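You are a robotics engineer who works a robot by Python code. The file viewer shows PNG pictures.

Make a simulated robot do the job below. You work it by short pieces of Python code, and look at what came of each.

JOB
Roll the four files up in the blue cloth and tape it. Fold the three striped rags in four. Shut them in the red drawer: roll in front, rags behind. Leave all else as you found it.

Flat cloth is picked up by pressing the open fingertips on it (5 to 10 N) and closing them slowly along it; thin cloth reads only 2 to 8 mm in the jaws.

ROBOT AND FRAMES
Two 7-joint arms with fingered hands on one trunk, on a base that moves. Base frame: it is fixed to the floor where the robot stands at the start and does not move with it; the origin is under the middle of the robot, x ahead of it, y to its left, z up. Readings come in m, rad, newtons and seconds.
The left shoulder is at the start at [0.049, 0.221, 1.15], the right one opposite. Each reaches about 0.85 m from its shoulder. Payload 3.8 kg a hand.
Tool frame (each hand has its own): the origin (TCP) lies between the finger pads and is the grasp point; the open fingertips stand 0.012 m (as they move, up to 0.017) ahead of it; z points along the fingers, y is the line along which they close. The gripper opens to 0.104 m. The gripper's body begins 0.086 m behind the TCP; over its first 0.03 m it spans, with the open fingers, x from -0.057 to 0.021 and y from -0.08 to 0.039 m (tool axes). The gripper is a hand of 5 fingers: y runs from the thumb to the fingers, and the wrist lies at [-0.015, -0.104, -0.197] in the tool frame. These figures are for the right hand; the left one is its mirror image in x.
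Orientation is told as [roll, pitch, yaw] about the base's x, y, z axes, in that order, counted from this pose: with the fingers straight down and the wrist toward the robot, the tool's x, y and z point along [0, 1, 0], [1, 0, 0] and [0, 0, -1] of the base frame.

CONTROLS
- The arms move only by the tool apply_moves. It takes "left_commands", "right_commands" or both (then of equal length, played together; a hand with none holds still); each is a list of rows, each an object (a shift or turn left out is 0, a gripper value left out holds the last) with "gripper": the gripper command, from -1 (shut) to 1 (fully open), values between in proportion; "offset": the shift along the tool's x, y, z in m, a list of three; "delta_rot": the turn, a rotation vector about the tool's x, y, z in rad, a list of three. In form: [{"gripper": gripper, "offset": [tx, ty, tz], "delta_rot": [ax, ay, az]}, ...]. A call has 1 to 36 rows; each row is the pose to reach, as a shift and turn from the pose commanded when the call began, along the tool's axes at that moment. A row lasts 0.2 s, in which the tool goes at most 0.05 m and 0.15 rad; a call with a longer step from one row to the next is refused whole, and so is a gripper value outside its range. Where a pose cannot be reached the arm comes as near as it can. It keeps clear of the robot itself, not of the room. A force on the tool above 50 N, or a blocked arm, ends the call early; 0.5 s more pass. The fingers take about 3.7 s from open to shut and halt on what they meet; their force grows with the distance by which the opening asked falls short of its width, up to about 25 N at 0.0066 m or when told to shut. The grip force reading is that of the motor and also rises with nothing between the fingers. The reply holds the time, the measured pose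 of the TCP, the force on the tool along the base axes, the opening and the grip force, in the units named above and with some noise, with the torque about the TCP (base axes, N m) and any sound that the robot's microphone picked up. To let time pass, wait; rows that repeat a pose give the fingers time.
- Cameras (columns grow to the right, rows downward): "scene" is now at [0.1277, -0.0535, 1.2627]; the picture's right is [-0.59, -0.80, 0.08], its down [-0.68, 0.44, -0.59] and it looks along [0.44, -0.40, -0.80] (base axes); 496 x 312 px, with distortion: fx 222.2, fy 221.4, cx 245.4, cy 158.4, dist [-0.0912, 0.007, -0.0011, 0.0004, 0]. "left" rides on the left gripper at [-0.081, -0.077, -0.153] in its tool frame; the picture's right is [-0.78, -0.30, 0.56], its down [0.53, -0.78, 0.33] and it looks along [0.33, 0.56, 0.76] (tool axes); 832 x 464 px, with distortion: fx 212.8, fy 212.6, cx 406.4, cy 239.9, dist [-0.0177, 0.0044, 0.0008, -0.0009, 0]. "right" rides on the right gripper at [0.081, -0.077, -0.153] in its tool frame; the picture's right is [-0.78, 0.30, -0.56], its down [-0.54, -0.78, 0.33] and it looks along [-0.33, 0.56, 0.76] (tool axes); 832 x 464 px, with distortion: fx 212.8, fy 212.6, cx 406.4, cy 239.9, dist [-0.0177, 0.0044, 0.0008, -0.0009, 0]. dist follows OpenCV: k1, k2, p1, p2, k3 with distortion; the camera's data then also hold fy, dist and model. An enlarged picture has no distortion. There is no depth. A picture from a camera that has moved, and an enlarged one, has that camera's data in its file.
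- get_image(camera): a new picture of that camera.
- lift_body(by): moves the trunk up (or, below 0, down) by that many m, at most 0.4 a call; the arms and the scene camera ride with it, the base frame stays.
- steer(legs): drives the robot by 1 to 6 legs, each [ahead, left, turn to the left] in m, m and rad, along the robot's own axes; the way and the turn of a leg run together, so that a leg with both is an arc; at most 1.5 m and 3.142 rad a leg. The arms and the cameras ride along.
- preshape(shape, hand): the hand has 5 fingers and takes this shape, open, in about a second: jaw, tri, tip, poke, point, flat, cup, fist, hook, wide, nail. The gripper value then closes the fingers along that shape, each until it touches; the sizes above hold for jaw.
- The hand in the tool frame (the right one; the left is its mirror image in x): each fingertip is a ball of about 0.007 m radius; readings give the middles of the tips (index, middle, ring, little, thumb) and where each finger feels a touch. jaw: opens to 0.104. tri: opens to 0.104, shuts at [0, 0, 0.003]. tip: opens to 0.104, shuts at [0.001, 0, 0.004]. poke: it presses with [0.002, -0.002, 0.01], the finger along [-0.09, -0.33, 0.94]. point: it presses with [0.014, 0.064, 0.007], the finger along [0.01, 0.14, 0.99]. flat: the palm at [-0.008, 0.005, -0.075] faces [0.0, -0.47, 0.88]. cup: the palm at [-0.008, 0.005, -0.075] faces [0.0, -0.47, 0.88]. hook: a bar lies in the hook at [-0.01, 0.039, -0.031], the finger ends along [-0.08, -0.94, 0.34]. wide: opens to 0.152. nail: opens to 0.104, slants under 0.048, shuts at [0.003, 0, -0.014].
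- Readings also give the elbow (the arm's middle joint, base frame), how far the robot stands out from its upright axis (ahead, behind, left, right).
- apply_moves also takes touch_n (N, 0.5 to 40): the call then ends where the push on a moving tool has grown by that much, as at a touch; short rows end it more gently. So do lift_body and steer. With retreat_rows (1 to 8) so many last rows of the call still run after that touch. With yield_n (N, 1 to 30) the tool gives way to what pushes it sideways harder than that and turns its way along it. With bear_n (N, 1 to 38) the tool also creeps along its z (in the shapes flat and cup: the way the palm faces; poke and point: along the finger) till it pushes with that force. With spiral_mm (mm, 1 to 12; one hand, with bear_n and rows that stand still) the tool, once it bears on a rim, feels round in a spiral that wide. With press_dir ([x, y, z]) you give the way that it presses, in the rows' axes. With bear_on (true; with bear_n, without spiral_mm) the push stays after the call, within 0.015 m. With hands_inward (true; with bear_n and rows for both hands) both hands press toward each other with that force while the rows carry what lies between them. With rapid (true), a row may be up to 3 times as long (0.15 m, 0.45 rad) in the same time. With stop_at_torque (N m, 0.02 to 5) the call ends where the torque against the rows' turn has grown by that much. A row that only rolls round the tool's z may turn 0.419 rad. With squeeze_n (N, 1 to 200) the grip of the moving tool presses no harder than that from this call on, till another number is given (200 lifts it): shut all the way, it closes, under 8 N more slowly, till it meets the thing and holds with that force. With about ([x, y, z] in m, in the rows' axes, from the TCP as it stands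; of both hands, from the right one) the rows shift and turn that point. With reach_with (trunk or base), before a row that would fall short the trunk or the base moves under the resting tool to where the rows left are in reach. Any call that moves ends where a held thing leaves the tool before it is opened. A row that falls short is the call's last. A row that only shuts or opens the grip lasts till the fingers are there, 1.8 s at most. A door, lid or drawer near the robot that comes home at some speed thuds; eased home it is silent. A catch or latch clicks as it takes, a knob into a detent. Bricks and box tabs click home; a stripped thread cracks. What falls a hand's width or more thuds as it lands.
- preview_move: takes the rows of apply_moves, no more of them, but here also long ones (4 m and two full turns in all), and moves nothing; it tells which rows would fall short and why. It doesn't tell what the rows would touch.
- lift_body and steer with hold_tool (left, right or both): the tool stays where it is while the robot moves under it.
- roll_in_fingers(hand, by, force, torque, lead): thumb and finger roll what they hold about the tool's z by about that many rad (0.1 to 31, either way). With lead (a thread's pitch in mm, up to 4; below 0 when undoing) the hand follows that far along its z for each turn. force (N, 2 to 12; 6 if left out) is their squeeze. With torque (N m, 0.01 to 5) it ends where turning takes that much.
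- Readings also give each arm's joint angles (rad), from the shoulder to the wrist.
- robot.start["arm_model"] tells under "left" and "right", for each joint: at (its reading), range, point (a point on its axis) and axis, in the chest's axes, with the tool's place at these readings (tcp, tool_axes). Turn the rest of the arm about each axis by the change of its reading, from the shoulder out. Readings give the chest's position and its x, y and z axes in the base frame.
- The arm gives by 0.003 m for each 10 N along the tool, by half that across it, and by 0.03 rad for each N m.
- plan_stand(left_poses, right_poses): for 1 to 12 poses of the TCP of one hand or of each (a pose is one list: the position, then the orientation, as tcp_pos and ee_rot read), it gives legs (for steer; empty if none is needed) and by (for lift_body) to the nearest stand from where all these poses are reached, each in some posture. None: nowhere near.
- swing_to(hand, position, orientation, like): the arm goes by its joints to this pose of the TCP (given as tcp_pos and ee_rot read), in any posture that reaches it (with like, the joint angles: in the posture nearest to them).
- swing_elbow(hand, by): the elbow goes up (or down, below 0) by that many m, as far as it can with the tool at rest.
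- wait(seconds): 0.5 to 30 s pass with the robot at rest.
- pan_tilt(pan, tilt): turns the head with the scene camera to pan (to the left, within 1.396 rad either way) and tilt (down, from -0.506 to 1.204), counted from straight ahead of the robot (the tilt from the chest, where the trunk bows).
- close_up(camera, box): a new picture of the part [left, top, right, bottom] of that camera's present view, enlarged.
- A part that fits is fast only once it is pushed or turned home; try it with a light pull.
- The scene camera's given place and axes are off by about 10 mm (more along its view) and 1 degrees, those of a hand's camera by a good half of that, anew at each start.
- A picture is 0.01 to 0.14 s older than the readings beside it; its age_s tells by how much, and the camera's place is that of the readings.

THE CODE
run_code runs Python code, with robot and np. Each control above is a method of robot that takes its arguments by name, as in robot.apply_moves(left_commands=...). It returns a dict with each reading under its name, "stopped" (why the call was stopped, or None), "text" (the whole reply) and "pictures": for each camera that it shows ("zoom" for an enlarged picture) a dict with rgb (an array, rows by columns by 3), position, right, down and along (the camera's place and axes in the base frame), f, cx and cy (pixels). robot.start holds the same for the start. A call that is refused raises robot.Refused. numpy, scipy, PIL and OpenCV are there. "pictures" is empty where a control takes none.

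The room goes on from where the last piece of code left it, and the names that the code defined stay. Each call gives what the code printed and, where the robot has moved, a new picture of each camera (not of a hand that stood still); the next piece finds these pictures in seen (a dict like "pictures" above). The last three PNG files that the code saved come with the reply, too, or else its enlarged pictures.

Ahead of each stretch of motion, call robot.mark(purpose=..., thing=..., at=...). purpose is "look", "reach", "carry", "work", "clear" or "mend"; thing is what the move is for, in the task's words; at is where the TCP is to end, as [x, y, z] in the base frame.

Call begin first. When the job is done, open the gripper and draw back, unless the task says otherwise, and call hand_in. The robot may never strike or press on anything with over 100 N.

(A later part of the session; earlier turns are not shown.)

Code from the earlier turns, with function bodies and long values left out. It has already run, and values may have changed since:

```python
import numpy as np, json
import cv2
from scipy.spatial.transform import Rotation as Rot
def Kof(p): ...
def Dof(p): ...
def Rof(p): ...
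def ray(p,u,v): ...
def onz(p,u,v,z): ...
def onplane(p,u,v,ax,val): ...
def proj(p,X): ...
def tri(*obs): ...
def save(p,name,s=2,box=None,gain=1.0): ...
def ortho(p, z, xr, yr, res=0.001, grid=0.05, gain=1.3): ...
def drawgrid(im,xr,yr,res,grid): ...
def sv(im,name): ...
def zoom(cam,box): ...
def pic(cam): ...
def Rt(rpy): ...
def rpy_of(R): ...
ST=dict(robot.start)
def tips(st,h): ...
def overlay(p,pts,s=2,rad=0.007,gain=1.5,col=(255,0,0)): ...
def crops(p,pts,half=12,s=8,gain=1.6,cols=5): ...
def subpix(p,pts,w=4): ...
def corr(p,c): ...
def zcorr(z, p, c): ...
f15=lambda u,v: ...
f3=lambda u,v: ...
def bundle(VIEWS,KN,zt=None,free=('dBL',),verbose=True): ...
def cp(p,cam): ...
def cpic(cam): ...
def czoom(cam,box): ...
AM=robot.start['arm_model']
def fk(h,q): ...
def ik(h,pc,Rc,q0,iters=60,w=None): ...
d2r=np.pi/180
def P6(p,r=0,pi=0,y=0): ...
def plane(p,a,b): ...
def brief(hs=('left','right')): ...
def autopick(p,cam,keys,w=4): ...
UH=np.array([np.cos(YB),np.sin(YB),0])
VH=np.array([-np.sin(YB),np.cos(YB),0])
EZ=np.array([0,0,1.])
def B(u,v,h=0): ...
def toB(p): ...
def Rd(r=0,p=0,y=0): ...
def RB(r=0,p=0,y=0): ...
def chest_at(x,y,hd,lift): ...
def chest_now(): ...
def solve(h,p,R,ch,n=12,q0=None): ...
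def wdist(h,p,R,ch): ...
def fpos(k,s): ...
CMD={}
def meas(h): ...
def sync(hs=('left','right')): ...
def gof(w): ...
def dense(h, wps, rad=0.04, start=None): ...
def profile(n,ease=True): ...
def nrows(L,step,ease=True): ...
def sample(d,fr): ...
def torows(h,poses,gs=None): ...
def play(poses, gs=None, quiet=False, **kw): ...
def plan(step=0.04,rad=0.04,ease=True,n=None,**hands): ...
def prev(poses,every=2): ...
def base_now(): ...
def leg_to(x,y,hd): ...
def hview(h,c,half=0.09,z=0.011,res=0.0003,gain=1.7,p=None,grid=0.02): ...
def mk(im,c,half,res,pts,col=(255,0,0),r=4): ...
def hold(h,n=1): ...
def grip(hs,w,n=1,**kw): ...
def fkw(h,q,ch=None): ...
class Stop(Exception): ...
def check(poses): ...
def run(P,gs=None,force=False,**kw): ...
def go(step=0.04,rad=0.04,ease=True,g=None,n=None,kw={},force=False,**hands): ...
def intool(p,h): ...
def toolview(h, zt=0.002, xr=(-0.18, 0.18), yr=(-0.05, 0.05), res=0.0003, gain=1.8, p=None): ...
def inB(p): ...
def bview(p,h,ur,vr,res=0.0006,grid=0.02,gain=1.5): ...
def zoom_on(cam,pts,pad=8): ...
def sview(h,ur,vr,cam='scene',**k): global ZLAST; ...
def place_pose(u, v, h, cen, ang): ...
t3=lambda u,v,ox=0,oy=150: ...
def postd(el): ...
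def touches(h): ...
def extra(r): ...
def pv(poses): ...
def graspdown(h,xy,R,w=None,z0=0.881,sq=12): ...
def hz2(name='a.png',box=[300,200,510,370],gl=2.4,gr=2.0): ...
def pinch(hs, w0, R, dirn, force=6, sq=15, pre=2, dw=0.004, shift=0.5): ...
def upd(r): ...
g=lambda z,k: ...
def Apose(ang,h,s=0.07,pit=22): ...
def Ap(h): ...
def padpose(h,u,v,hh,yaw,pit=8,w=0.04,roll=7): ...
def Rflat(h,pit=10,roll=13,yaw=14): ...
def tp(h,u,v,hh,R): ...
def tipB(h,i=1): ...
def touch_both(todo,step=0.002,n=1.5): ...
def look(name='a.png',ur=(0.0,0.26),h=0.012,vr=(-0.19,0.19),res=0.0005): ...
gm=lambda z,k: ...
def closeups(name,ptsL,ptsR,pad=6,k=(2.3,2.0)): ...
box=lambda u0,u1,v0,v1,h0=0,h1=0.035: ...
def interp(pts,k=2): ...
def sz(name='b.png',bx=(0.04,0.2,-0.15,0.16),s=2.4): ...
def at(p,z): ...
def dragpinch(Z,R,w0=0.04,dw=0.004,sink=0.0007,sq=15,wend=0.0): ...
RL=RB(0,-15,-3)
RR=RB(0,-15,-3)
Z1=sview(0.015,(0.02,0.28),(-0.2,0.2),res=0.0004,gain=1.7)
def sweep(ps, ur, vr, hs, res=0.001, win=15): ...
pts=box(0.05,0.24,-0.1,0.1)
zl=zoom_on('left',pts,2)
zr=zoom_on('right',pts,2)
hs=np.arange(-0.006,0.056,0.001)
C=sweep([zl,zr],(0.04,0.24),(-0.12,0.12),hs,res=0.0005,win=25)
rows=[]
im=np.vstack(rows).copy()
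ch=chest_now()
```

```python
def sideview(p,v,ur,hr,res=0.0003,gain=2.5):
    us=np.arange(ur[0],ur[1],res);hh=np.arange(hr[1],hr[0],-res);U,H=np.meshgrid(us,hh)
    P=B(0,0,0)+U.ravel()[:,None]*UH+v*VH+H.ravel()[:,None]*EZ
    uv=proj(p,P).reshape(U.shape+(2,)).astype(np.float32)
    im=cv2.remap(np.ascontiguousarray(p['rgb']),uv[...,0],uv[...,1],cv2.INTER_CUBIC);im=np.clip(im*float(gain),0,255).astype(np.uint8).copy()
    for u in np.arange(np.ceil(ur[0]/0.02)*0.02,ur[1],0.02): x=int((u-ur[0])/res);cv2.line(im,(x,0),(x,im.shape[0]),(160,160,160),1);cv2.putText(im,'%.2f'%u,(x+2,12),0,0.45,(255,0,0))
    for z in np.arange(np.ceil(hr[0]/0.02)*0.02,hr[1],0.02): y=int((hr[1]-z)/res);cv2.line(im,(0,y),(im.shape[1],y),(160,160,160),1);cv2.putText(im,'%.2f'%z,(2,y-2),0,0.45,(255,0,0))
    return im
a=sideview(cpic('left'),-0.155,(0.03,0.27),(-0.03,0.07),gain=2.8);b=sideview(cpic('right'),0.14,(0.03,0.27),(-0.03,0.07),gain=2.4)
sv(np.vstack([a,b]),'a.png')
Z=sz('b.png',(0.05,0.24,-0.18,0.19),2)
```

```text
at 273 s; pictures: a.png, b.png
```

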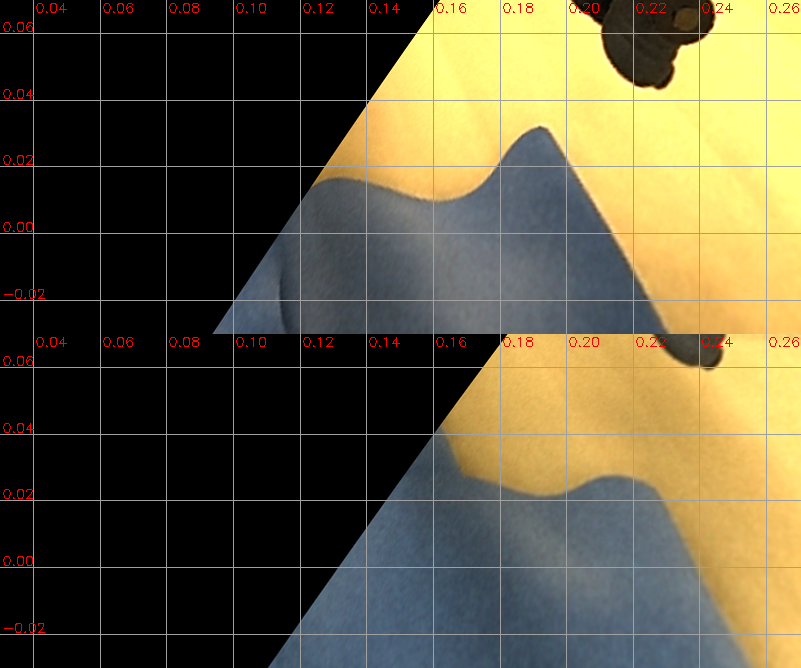

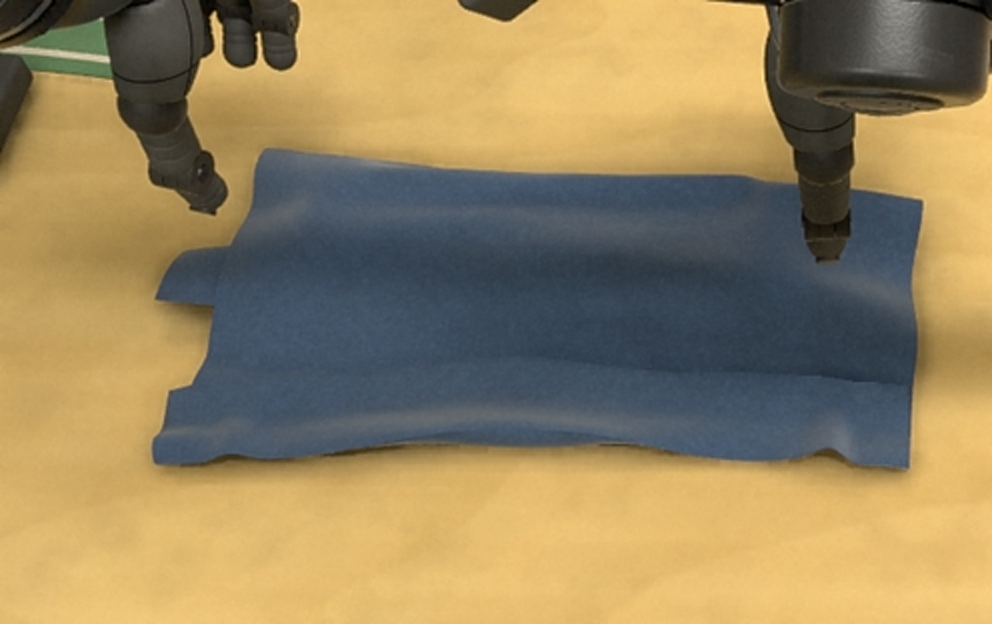

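```python
RR=RB(8,0,-2);pR=B(0.168,-0.038,0)
robot.mark(purpose='reach',thing='files wrapped in the blue cloth',at=at(pR,0.874).tolist())
go(step=0.02,rad=0.03,left=[(B(0.135,0.135,0.105),RB(0,-15,-2)),(B(0.125,0.13,0.10),RB(-5,-28,-2))],right=[(B(0.165,-0.10,0.085),RB(4,0,-2)),(B(0.168,-0.045,0.062),RR),(at(pR,0.905),RR)],g={'right':0.104,'left':0.055});brief()
hz2(box=[200,50,650,400])
a=bview(cpic('right'),0.017,(0.08,0.26),(-0.1,0.14),res=0.0004,gain=2.4);sv(a,'b.png')
print(np.round([toB(t) for t in tips(ST,'right')],4).tolist())
```

```text
t=275.6 stop=None
 L p=[0.5259, -0.0349, 0.9561] rpy=[ -5.  -27.9   3.4] F=[0.3, -0.4, 0.1] open=0.0544 gf=0.1 elb=[0.08 0.18 1.13] q=[-0.44  1.13 -0.11  2.41 -0.17 -0.74  1.28]
 R p=[0.5866, -0.2004, 0.9046] rpy=[ 8.  -0.3  3.4] F=[0.1, -0.2, -0.2] open=0.0981 gf=0.1 elb=[ 0.45 -0.57  1.15] q=[ 1.26  0.35 -1.66  1.76  0.53 -1.29  1.67]
[[0.2265, -0.0358, 0.045], [0.2273, -0.0514, 0.0421], [0.2271, -0.0696, 0.0423], [0.2205, -0.0857, 0.0595], [0.1089, -0.0379, 0.0444]]
at 276 s; pictures: scene, right, left, a.png, b.png
```

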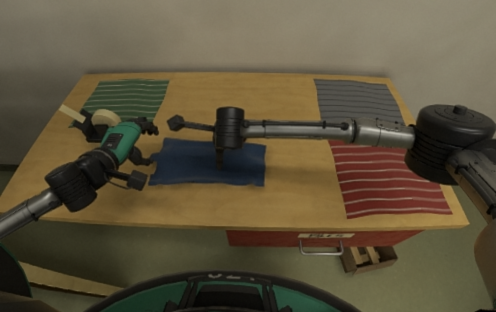

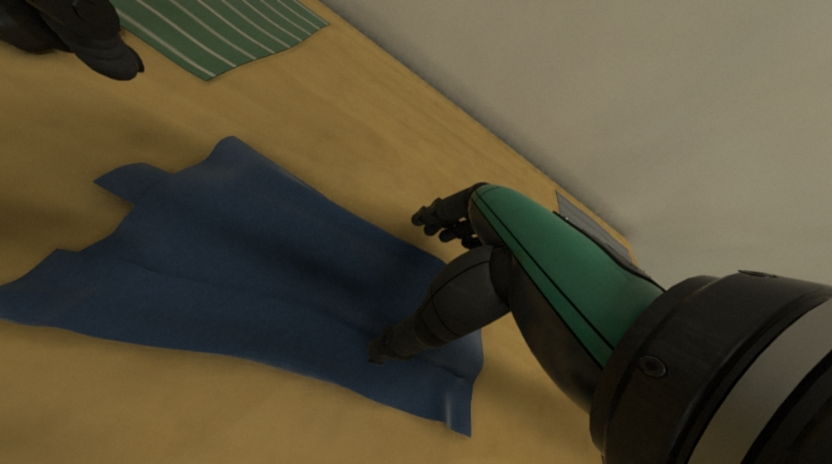

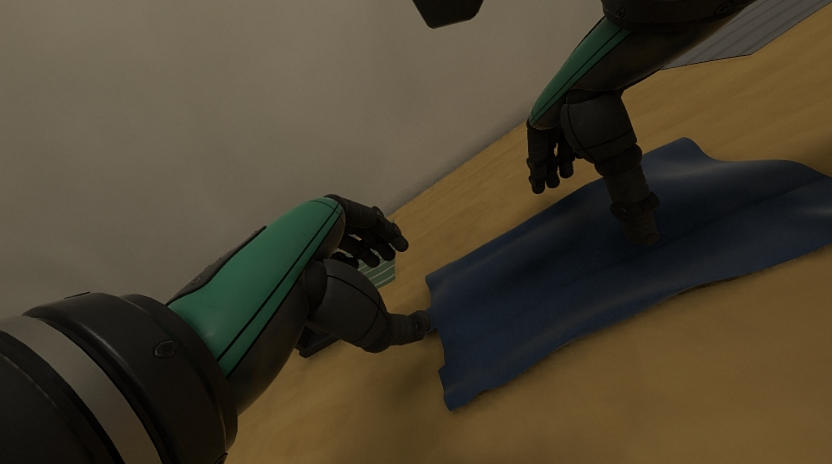

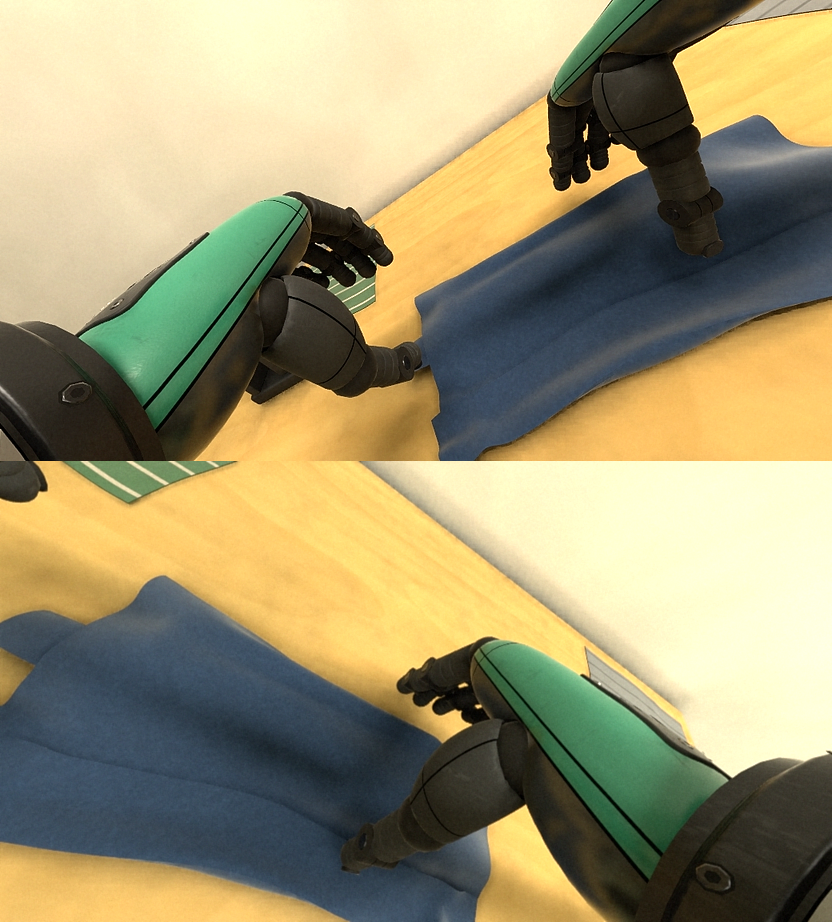

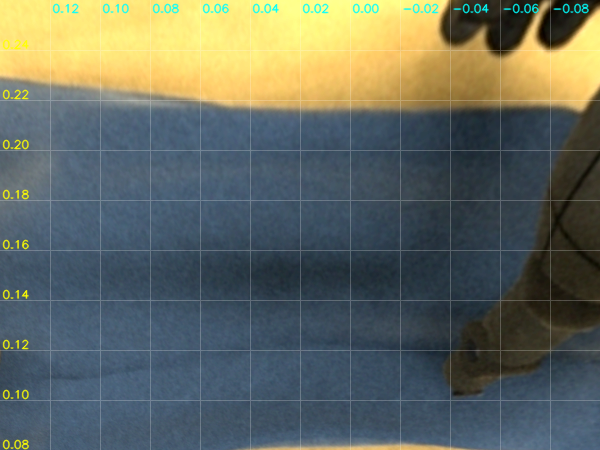

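```python
go(step=0.008,right=[(at(pR,0.880),RR)]);brief(['right'])
r=go(step=0.002,right=[(at(pR,0.868),RR)],ease=False,kw=dict(touch_n=2.5));brief(['right']);print(ST['right_touch'])
print(np.round([toB(t) for t in tips(ST,'right')],4).tolist())
hz2('c.png',box=[200,50,650,400])
```

```text
t=277.0 stop=None
 R p=[0.5861, -0.2003, 0.879] rpy=[ 8.  -0.3  3.5] F=[0.1, 0.0, -0.2] open=0.0981 gf=0.1 elb=[ 0.44 -0.57  1.14] q=[ 1.22  0.34 -1.68  1.72  0.48 -1.25  1.68]
  > stopped in row 7 (right hand): the force on the tool changed by as much as was asked; the commanded pose now lies on the row's line, as far along as the tool got
t=278.9 stop=stopped in row 7 (right hand): the force on the tool changed by as much as was asked; the commanded pose now lies on the row's line, as far along as the tool got
 R p=[0.5866, -0.1996, 0.8722] rpy=[ 7.9 -0.5  3.4] F=[-0.1, -0.3, 1.1] open=0.0979 gf=0.0 elb=[ 0.44 -0.57  1.14] q=[ 1.23  0.34 -1.71  1.7   0.48 -1.24  1.7 ]
[None, [-0.0157, 0.0619, 0.0106], None, None, None]
[[0.2266, -0.035, 0.0128], [0.2274, -0.0506, 0.0099], [0.2272, -0.0688, 0.0101], [0.224, -0.0859, 0.0277], [0.109, -0.0371, 0.0118]]
at 279 s; pictures: scene, right, c.png
```

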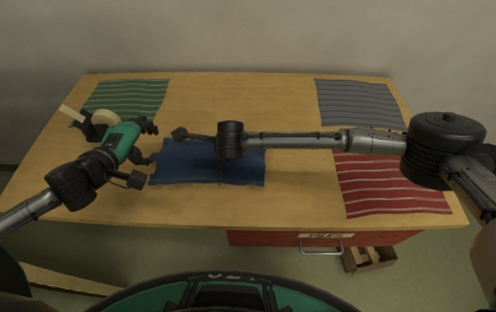

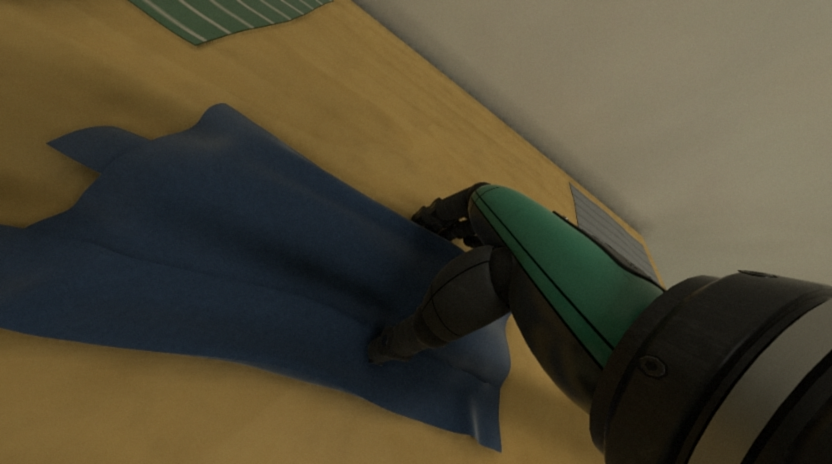

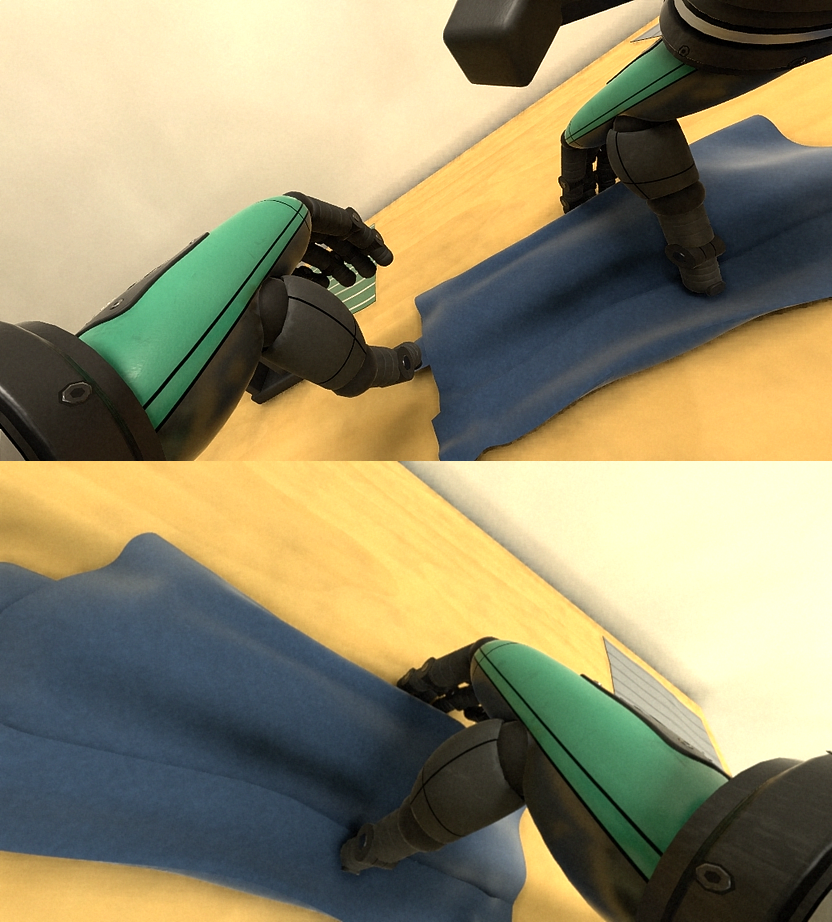

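```python
robot.mark(purpose='work',thing='grip the wrapped files across',at=B(0.175,-0.038,0.014).tolist())
p0=at(CMD['right'][0],0.8726)
ws=np.arange(0.098,0.07,-0.005)
P=[(p0+UH*0.008*(i+1)/len(ws),RR) for i in range(len(ws))];G=[gof(w) for w in ws]
P+=[P[-1]]*3;G+=[-1]*3
r=play({'right':P},{'right':G},squeeze_n=18);brief(['right']);print(ST['right_touch'])
print(np.round([toB(t) for t in tips(ST,'right')],4).tolist())
hz2('c.png',box=[200,50,650,400])
```

```text
> left_mean force: [0.28, -0.4, 0.13]
  > right_mean force: [0.07, -0.16, -0.23]
t=282.1 stop=None
 R p=[0.5947, -0.1991, 0.8724] rpy=[ 8.  -0.3  3.5] F=[-0.1, -0.2, -1.0] open=0.0282 gf=8.7 elb=[ 0.44 -0.56  1.14] q=[ 1.23  0.33 -1.7   1.68  0.49 -1.22  1.68]
[[0.0067, 0.017, -0.0007], None, None, None, None]
[[0.1989, -0.0337, 0.0112], [0.1973, -0.05, 0.0099], [0.1949, -0.0677, 0.01], [0.1973, -0.0835, 0.0198], [0.1646, -0.0371, 0.0136]]
at 283 s; pictures: scene, right, c.png
```

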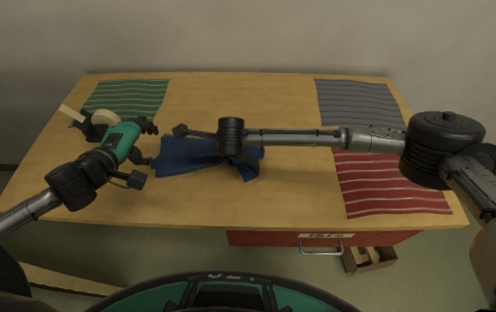

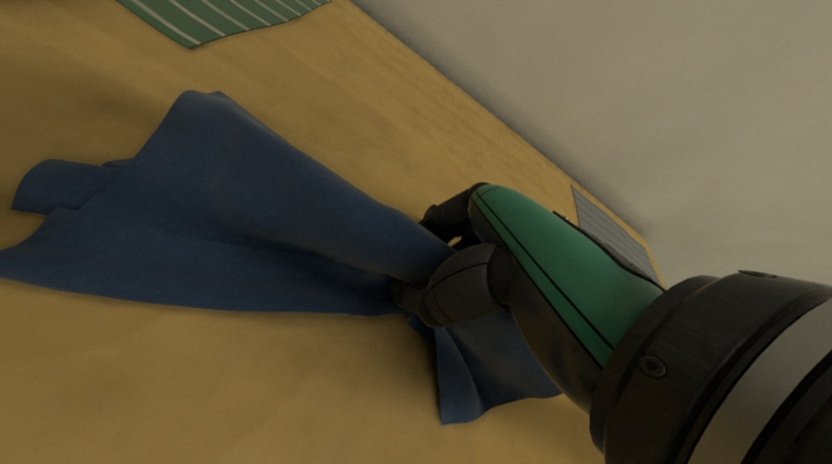

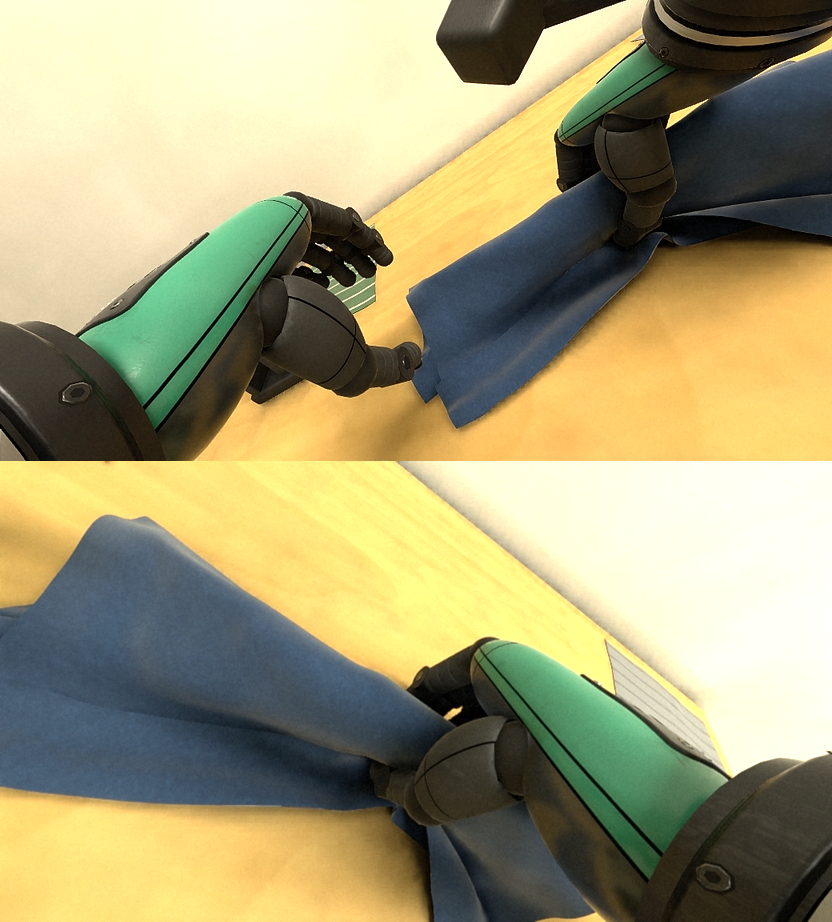

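```python
r=upd(robot.wait(seconds=0.5));brief(['right']);print(ST['right_touch'],ST['right_ft_torque'])
print(np.round([toB(t) for t in tips(ST,'right')],4).tolist())
Z=sz('b.png',(0.05,0.24,-0.18,0.19),2)
closeups('c.png',box(0.1,0.22,-0.16,0.05,0,0.08),box(0.08,0.24,-0.16,0.17,0,0.06),k=(3.2,2.6))
```

```text
t=283.8 stop=None
 R p=[0.5948, -0.1992, 0.8724] rpy=[ 7.9 -0.3  3.5] F=[-0.2, -0.1, -1.0] open=0.0241 gf=7.6 elb=[ 0.44 -0.56  1.14] q=[ 1.23  0.33 -1.7   1.68  0.49 -1.22  1.68]
[[0.0066, 0.0159, 0.0009], None, None, None, None] [-0.03, -0.01, 0.01]
[[0.1978, -0.0324, 0.0114], [0.1946, -0.0499, 0.0105], [0.1926, -0.0675, 0.0099], [0.1939, -0.0839, 0.0198], [0.1647, -0.0372, 0.0136]]
at 289 s; pictures: scene, b.png, c.png
```

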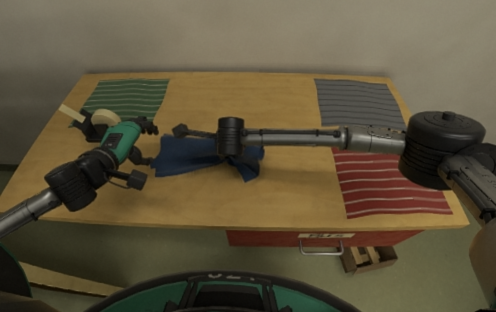

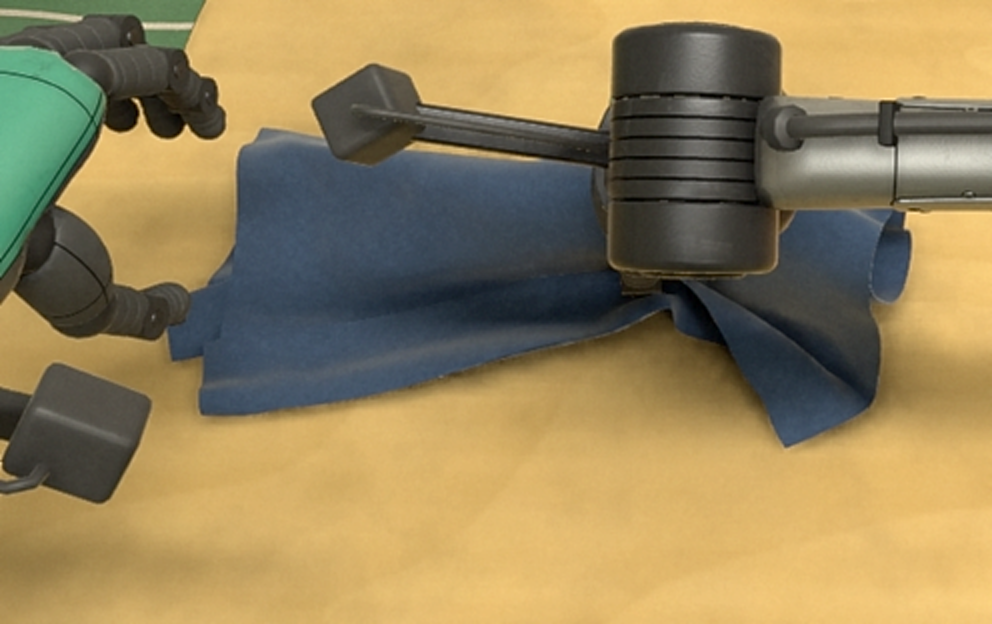

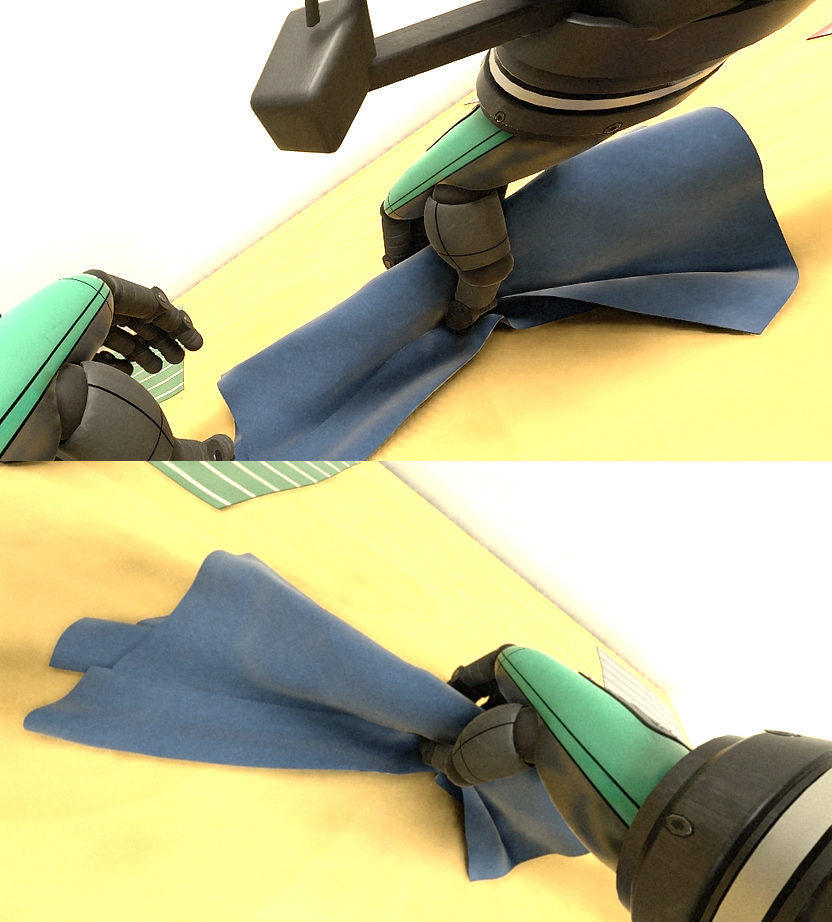

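```python
def turnpath(h,c0,c1,roll,p0,p1,yaw,ctool,n=8):
    out=[]
    for t in np.linspace(0,1,n+1)[1:]:
        R=RB(roll,p0+(p1-p0)*t,yaw);c=np.array(c0)+(np.array(c1)-np.array(c0))*t
        out.append((B(*c)-R@np.array(ctool),R))
    return out
ct=np.array([0,0.004,-0.018]);c0=toB(CMD['right'][0]+CMD['right'][1]@ct);print(c0)
robot.mark(purpose='work',thing='roll the files up in the blue cloth',at=B(0.15,-0.038,0.042).tolist())
W=turnpath('right',c0+[0,0,0.005],[0.168,c0[1],0.05],8,0,65,-2,ct)
go(step=0.022,rad=0.0,right=W);brief(['right']);print(ST['right_touch'],ST['right_ft_torque'])
Z=sz('b.png',(0.05,0.24,-0.18,0.19),2)
closeups('c.png',box(0.1,0.22,-0.16,0.1,0,0.08),box(0.08,0.24,-0.16,0.17,0,0.06),k=(3.0,2.6))
```

```text
[ 0.1802 -0.0413  0.0324]
t=293.4 stop=None
 R p=[0.5683, -0.2015, 0.9045] rpy=[ 7.5 64.7  2.9] F=[0.6, -0.5, -3.2] open=0.0156 gf=17.7 elb=[ 0.43 -0.4   1.17] q=[ 1.29 -0.25 -1.44  0.27  1.62 -1.67  0.65]
[[0.0083, 0.0193, -0.0049], None, None, None, None] [0.03, 0.24, -0.05]
at 294 s; pictures: scene, right, b.png, c.png
```

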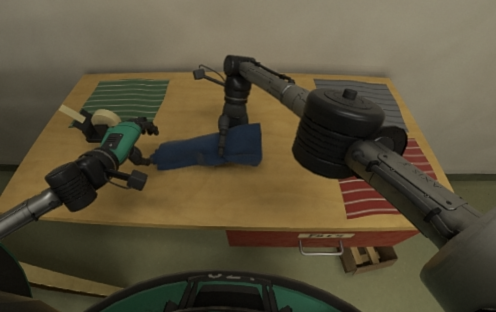

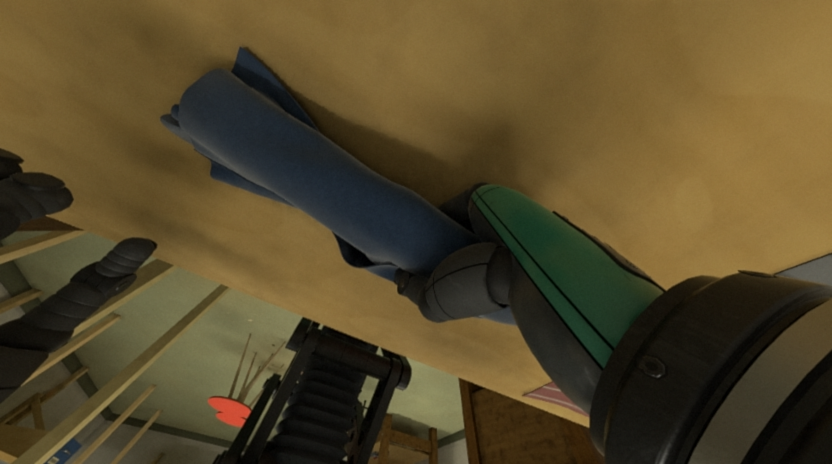

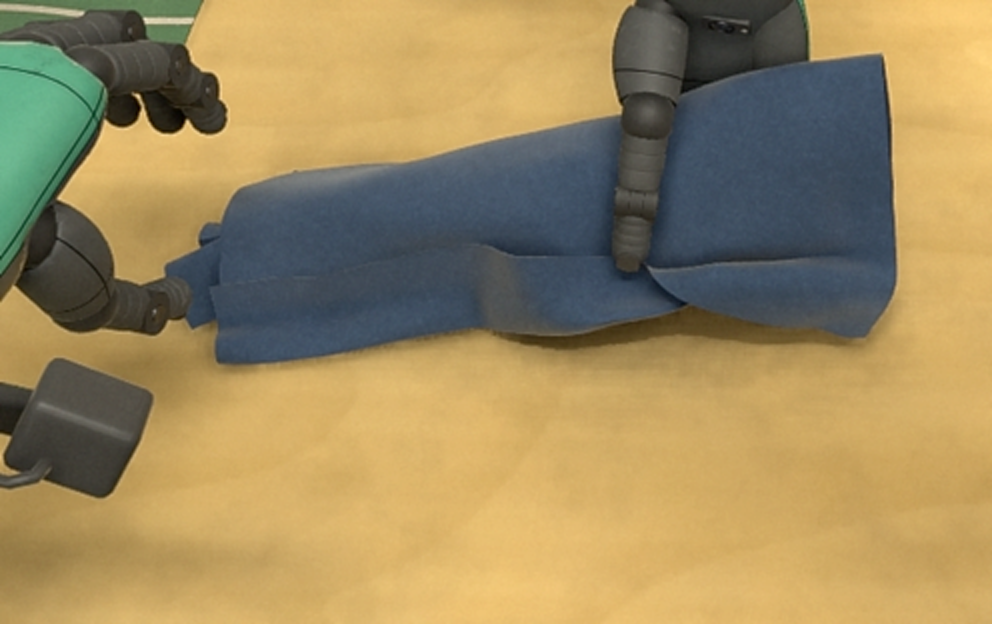

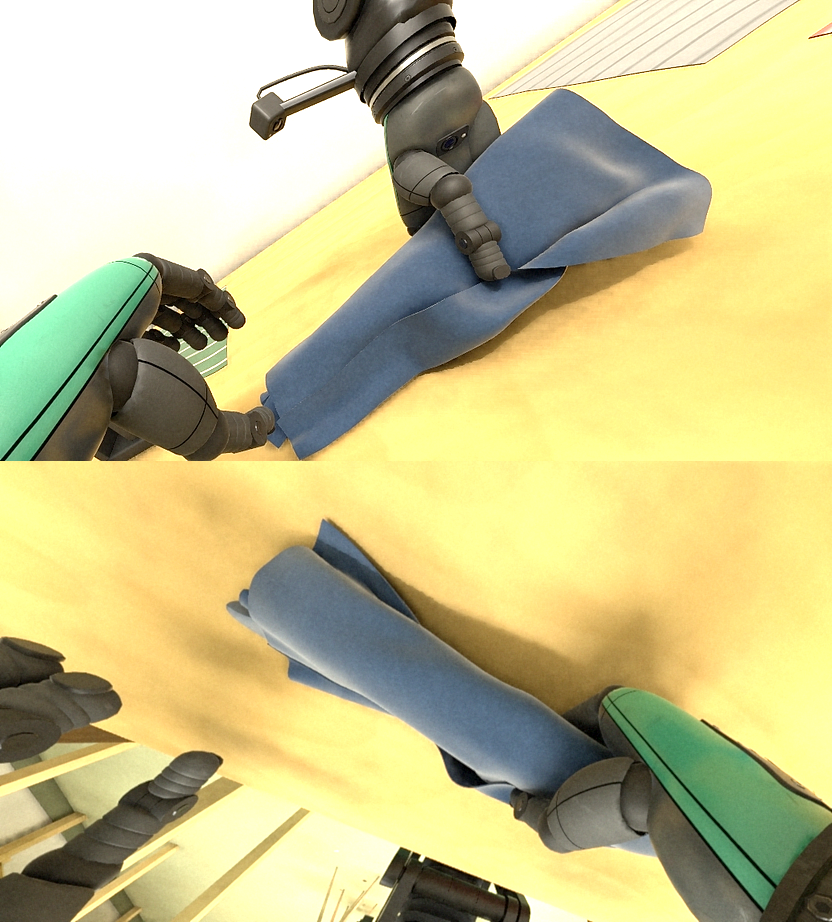

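```python
def bluemask(p):
    im=cv2.GaussianBlur(p['rgb'].astype(np.float32),(0,0),0.8);r,g,b=im[...,0],im[...,1],im[...,2]
    blue=(b>r*1.08)&(b>g*0.97)
    wood=(r>b*1.55)&(r>25)
    return blue,wood
def hull(ps,vs,ur=(0.08,0.26),hr=(-0.005,0.10),res=0.0006,name='a.png',cols=3):
    us=np.arange(ur[0],ur[1],res);hh=np.arange(hr[1],hr[0],-res);U,H=np.meshgrid(us,hh);T=[]
    M=[bluemask(p) for p in ps]
    for v in vs:
        P=B(0,0,0)+U.ravel()[:,None]*UH+v*VH+H.ravel()[:,None]*EZ
        im=np.zeros(U.shape+(3,),np.uint8)
        for k,(p,(bl,wd)) in enumerate(zip(ps,M)):
            uv=proj(p,P).reshape(U.shape+(2,)).astype(np.float32)
            m=np.where(bl,255,np.where(wd,0,130)).astype(np.uint8)
            im[...,k]=cv2.remap(m,uv[...,0],uv[...,1],cv2.INTER_NEAREST,borderValue=130)
        im=im.copy()
        for u in np.arange(np.ceil(ur[0]/0.02)*0.02,ur[1],0.02): x=int((u-ur[0])/res);cv2.line(im,(x,0),(x,im.shape[0]),(90,90,90),1);cv2.putText(im,'%d'%round(u*100),(x+2,10),0,0.35,(255,160,0))
        for z in np.arange(0,hr[1],0.02): y=int((hr[1]-z)/res);cv2.line(im,(0,y),(im.shape[1],y),(90,90,90),1);cv2.putText(im,'%d'%round(z*100),(2,y-2),0,0.35,(255,160,0))
        cv2.putText(im,'v=%.3f'%v,(30,30),0,0.5,(255,160,0));T.append(np.pad(im,((0,4),(0,4),(0,0)),constant_values=200))
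    while len(T)%cols: T.append(T[0]*0)
    sv(np.vstack([np.hstack(T[i:i+cols]) for i in range(0,len(T),cols)]),name)
zs=zoom_on('scene',box(0.05,0.26,-0.18,0.19,0,0.08),2);pl=cpic('left');pr=cpic('right')
hull([zs,pl,pr],[0.13,0.10,0.07,0.04,0.01,-0.02,-0.07,-0.10,-0.13])
print(np.round([toB(t) for t in tips(ST,'right')],4).tolist(),[np.round(toB(p['position']),3) for p in(zs,pl,pr)])
```

```text
[[0.1549, -0.0334, 0.0293], [0.1517, -0.0494, 0.0343], [0.1505, -0.0663, 0.0334], [0.1612, -0.0836, 0.0346], [0.148, -0.0364, 0.0498]] [array([-0.203, -0.114,  0.52 ]), array([-0.016,  0.068,  0.2  ]), array([0.257, 0.012, 0.179])]
at 294 s; pictures: a.png
```

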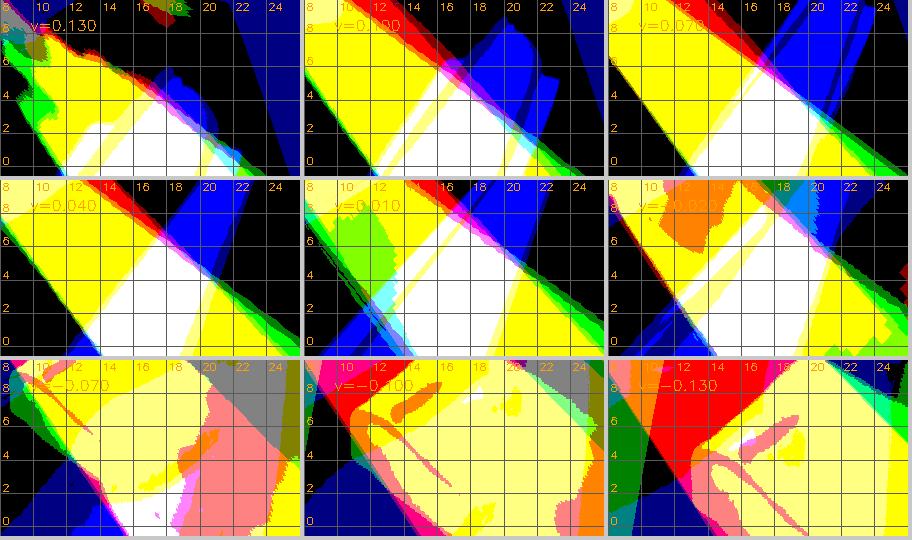

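```python
RL=RB(-6,-25,-2)
robot.mark(purpose='reach',thing='roll of blue cloth',at=B(0.170,0.058,0.032).tolist())
go(step=0.016,rad=0.025,left=[(B(0.148,0.062,0.088),RL),(B(0.169,0.058,0.0335),RL)],g={'left':0.08});brief(['left']);print(ST['left_touch'])
print(np.round([toB(t) for t in tips(ST,'left')],4).tolist())
closeups('c.png',box(0.1,0.22,-0.16,0.1,0,0.08),box(0.08,0.24,-0.06,0.17,0,0.06),k=(3.0,2.6))
```

```text
t=296.0 stop=None
 L p=[0.5768, -0.1022, 0.8894] rpy=[ -5.9 -25.1   3.3] F=[0.3, -0.2, 0.2] open=0.0785 gf=0.0 elb=[0.13 0.11 1.03] q=[-0.01  0.78 -0.55  2.14 -0.22 -0.8   1.08]
None
[[0.2112, 0.0509, 0.0483], [0.2129, 0.0678, 0.047], [0.2125, 0.0856, 0.0477], [0.2078, 0.1023, 0.0604], [0.1247, 0.0606, 0.0082]]
at 296 s; pictures: scene, left, c.png
```

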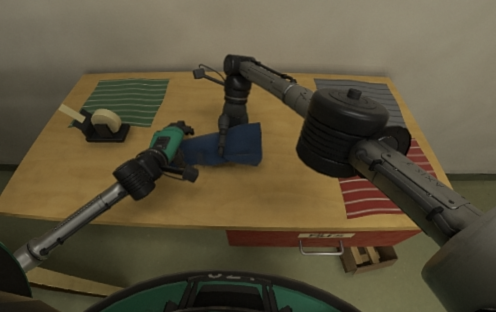

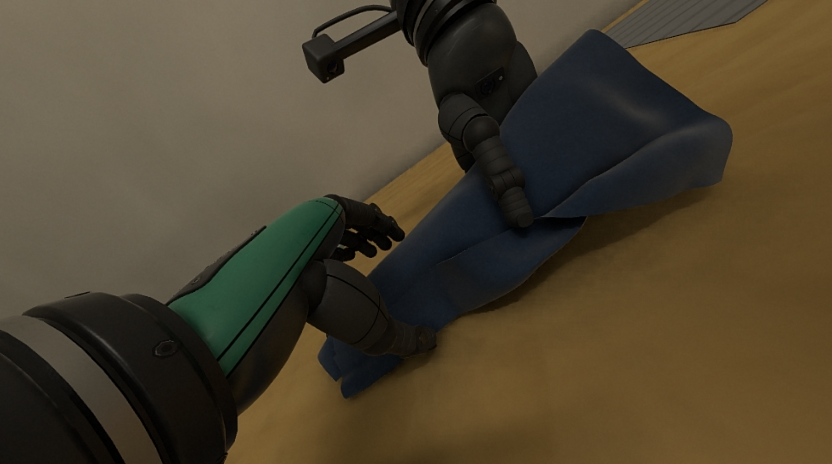

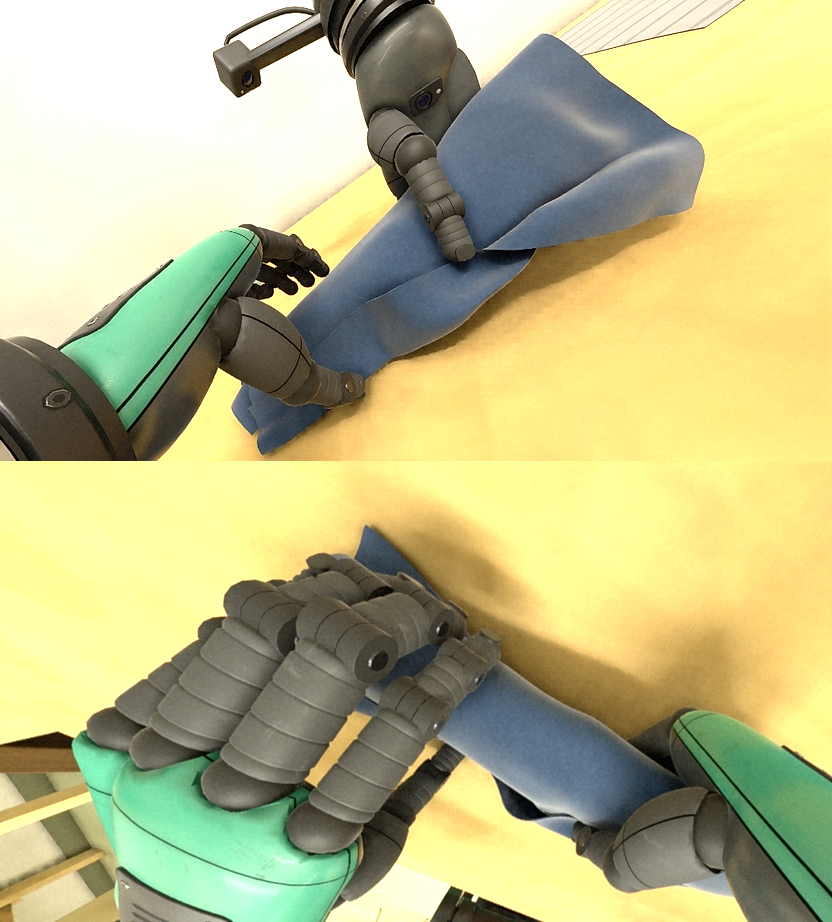

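```python
robot.mark(purpose='work',thing='grip the roll',at=B(0.170,0.058,0.026).tolist())
p0=CMD['left'][0].copy()
ws=np.arange(0.074,0.044,-0.005)
P=[(p0-EZ*0.0065*(i+1)/len(ws),RL) for i in range(len(ws))];G=[gof(w) for w in ws]
P+=[P[-1]]*2;G+=[-1]*2
r=play({'left':P},{'left':G},squeeze_n=12);brief();print(ST['left_touch'],ST['right_touch'])
print(np.round([toB(t) for t in tips(ST,'left')],4).tolist())
closeups('c.png',box(0.1,0.22,-0.16,0.1,0,0.08),box(0.08,0.24,-0.06,0.17,0,0.06),k=(3.0,2.6))
```

```text
> left_mean force: [1.85, 0.97, 6.49]
  > right_mean force: [-0.13, -1.24, -5.6]
t=298.2 stop=None
 L p=[0.5783, -0.1021, 0.8868] rpy=[ -6.1 -25.3   3.5] F=[1.5, 1.0, 7.1] open=0.0382 gf=6.1 elb=[0.13 0.11 1.03] q=[-0.01  0.77 -0.55  2.13 -0.23 -0.79  1.08]
 R p=[0.5677, -0.202, 0.9043] rpy=[ 7.7 64.9  3. ] F=[0.3, -1.5, -5.8] open=0.0155 gf=17.8 elb=[ 0.43 -0.4   1.17] q=[ 1.29 -0.23 -1.44  0.31  1.63 -1.67  0.68]
None [[0.0082, 0.0182, -0.0053], None, None, [-0.0427, 0.0145, -0.0185], None]
[[0.1972, 0.0522, 0.0388], [0.194, 0.069, 0.0354], [0.1902, 0.0854, 0.0343], [0.1874, 0.1034, 0.0447], [0.1518, 0.0596, 0.0181]]
at 300 s; pictures: scene, left, c.png
```

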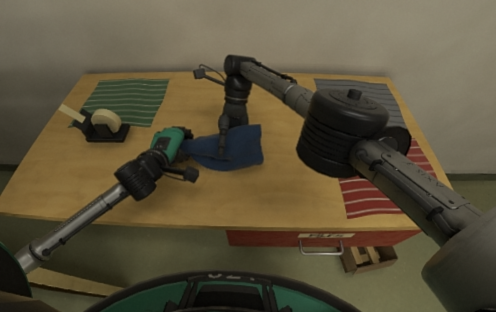

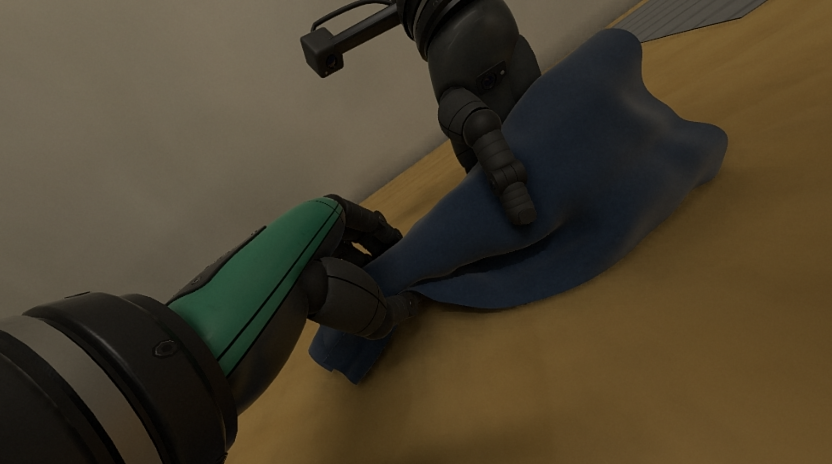

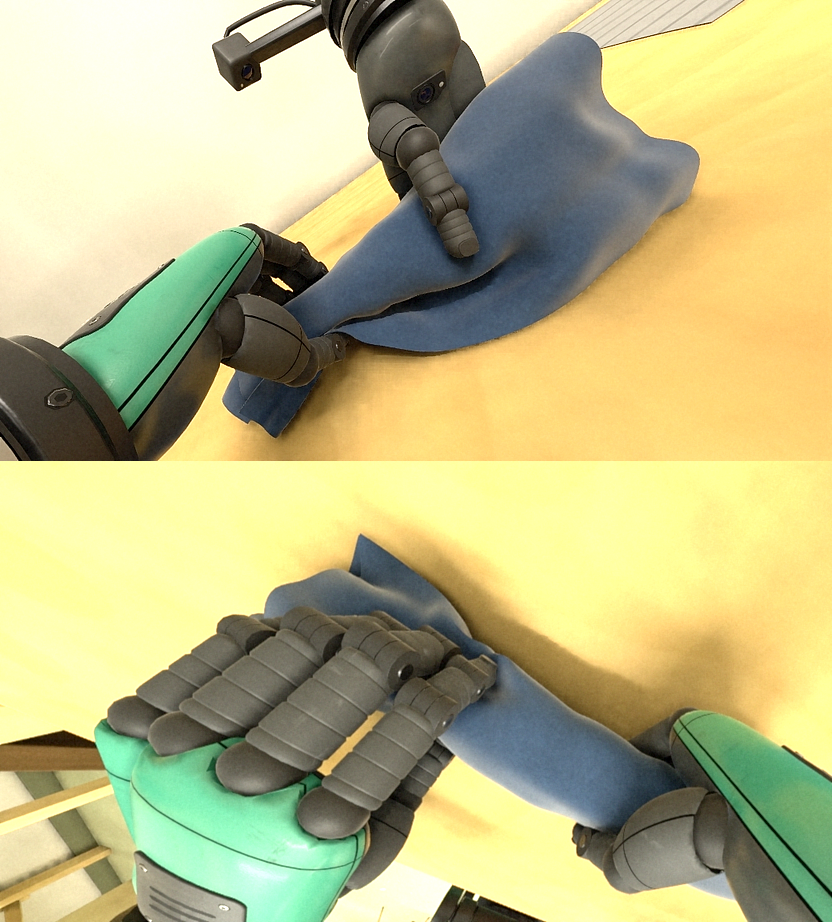

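```python
robot.mark(purpose='mend',thing='left grip on the roll',at=B(0.125,0.05,0.06).tolist())
p0=CMD['left'][0].copy()
r=play({'left':[(p0+EZ*0.004,RL),(p0+EZ*0.008,RL),(p0+EZ*0.008,RL)]},{'left':[gof(0.08)]*3})
pr_,Rr_=CMD['right'];piv=pr_+Rr_@ct
Q=Rot.from_rotvec(UH*12*d2r).as_matrix()
pr2=piv+Q@(pr_-piv)+EZ*0.016-UH*0.02;Rr2=Q@Rr_
RL=RB(-4,-48,-2)
go(step=0.012,rad=0.02,left=[(B(0.135,0.056,0.07),RB(-5,-35,-2)),(B(0.105,0.052,0.078),RL)],right=[(pr2,Rr2)]);brief();print(ST['left_touch'],ST['right_touch'])
zs=zoom_on('scene',box(0.05,0.26,-0.18,0.19,0,0.08),2);pl=cpic('left');pr=cpic('right')
hull([zs,pl,pr],[0.11,0.08,0.05,0.03,0.01,-0.01],ur=(0.06,0.24),hr=(-0.005,0.11))
closeups('c.png',box(0.1,0.22,-0.16,0.13,0,0.08),box(0.08,0.24,-0.06,0.17,0,0.08),k=(3.0,2.6))
```

```text
t=303.9 stop=None
 L p=[0.5134, -0.1144, 0.9333] rpy=[ -4.  -47.8   3.7] F=[0.5, -0.3, 0.2] open=0.0796 gf=0.0 elb=[0.02 0.06 1.03] q=[-0.51  0.61 -0.38  2.29 -1.21 -0.56  1.56]
 R p=[0.5486, -0.202, 0.9202] rpy=[34.7 62.8 27.4] F=[0.6, -0.7, -3.6] open=0.0151 gf=18.2 elb=[ 0.44 -0.49  1.14] q=[ 1.2   0.08 -1.33  0.82  1.69 -1.59  0.79]
None [[0.008, 0.0181, -0.0062], None, None, None, None]
at 304 s; pictures: scene, right, left, a.png, c.png
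```

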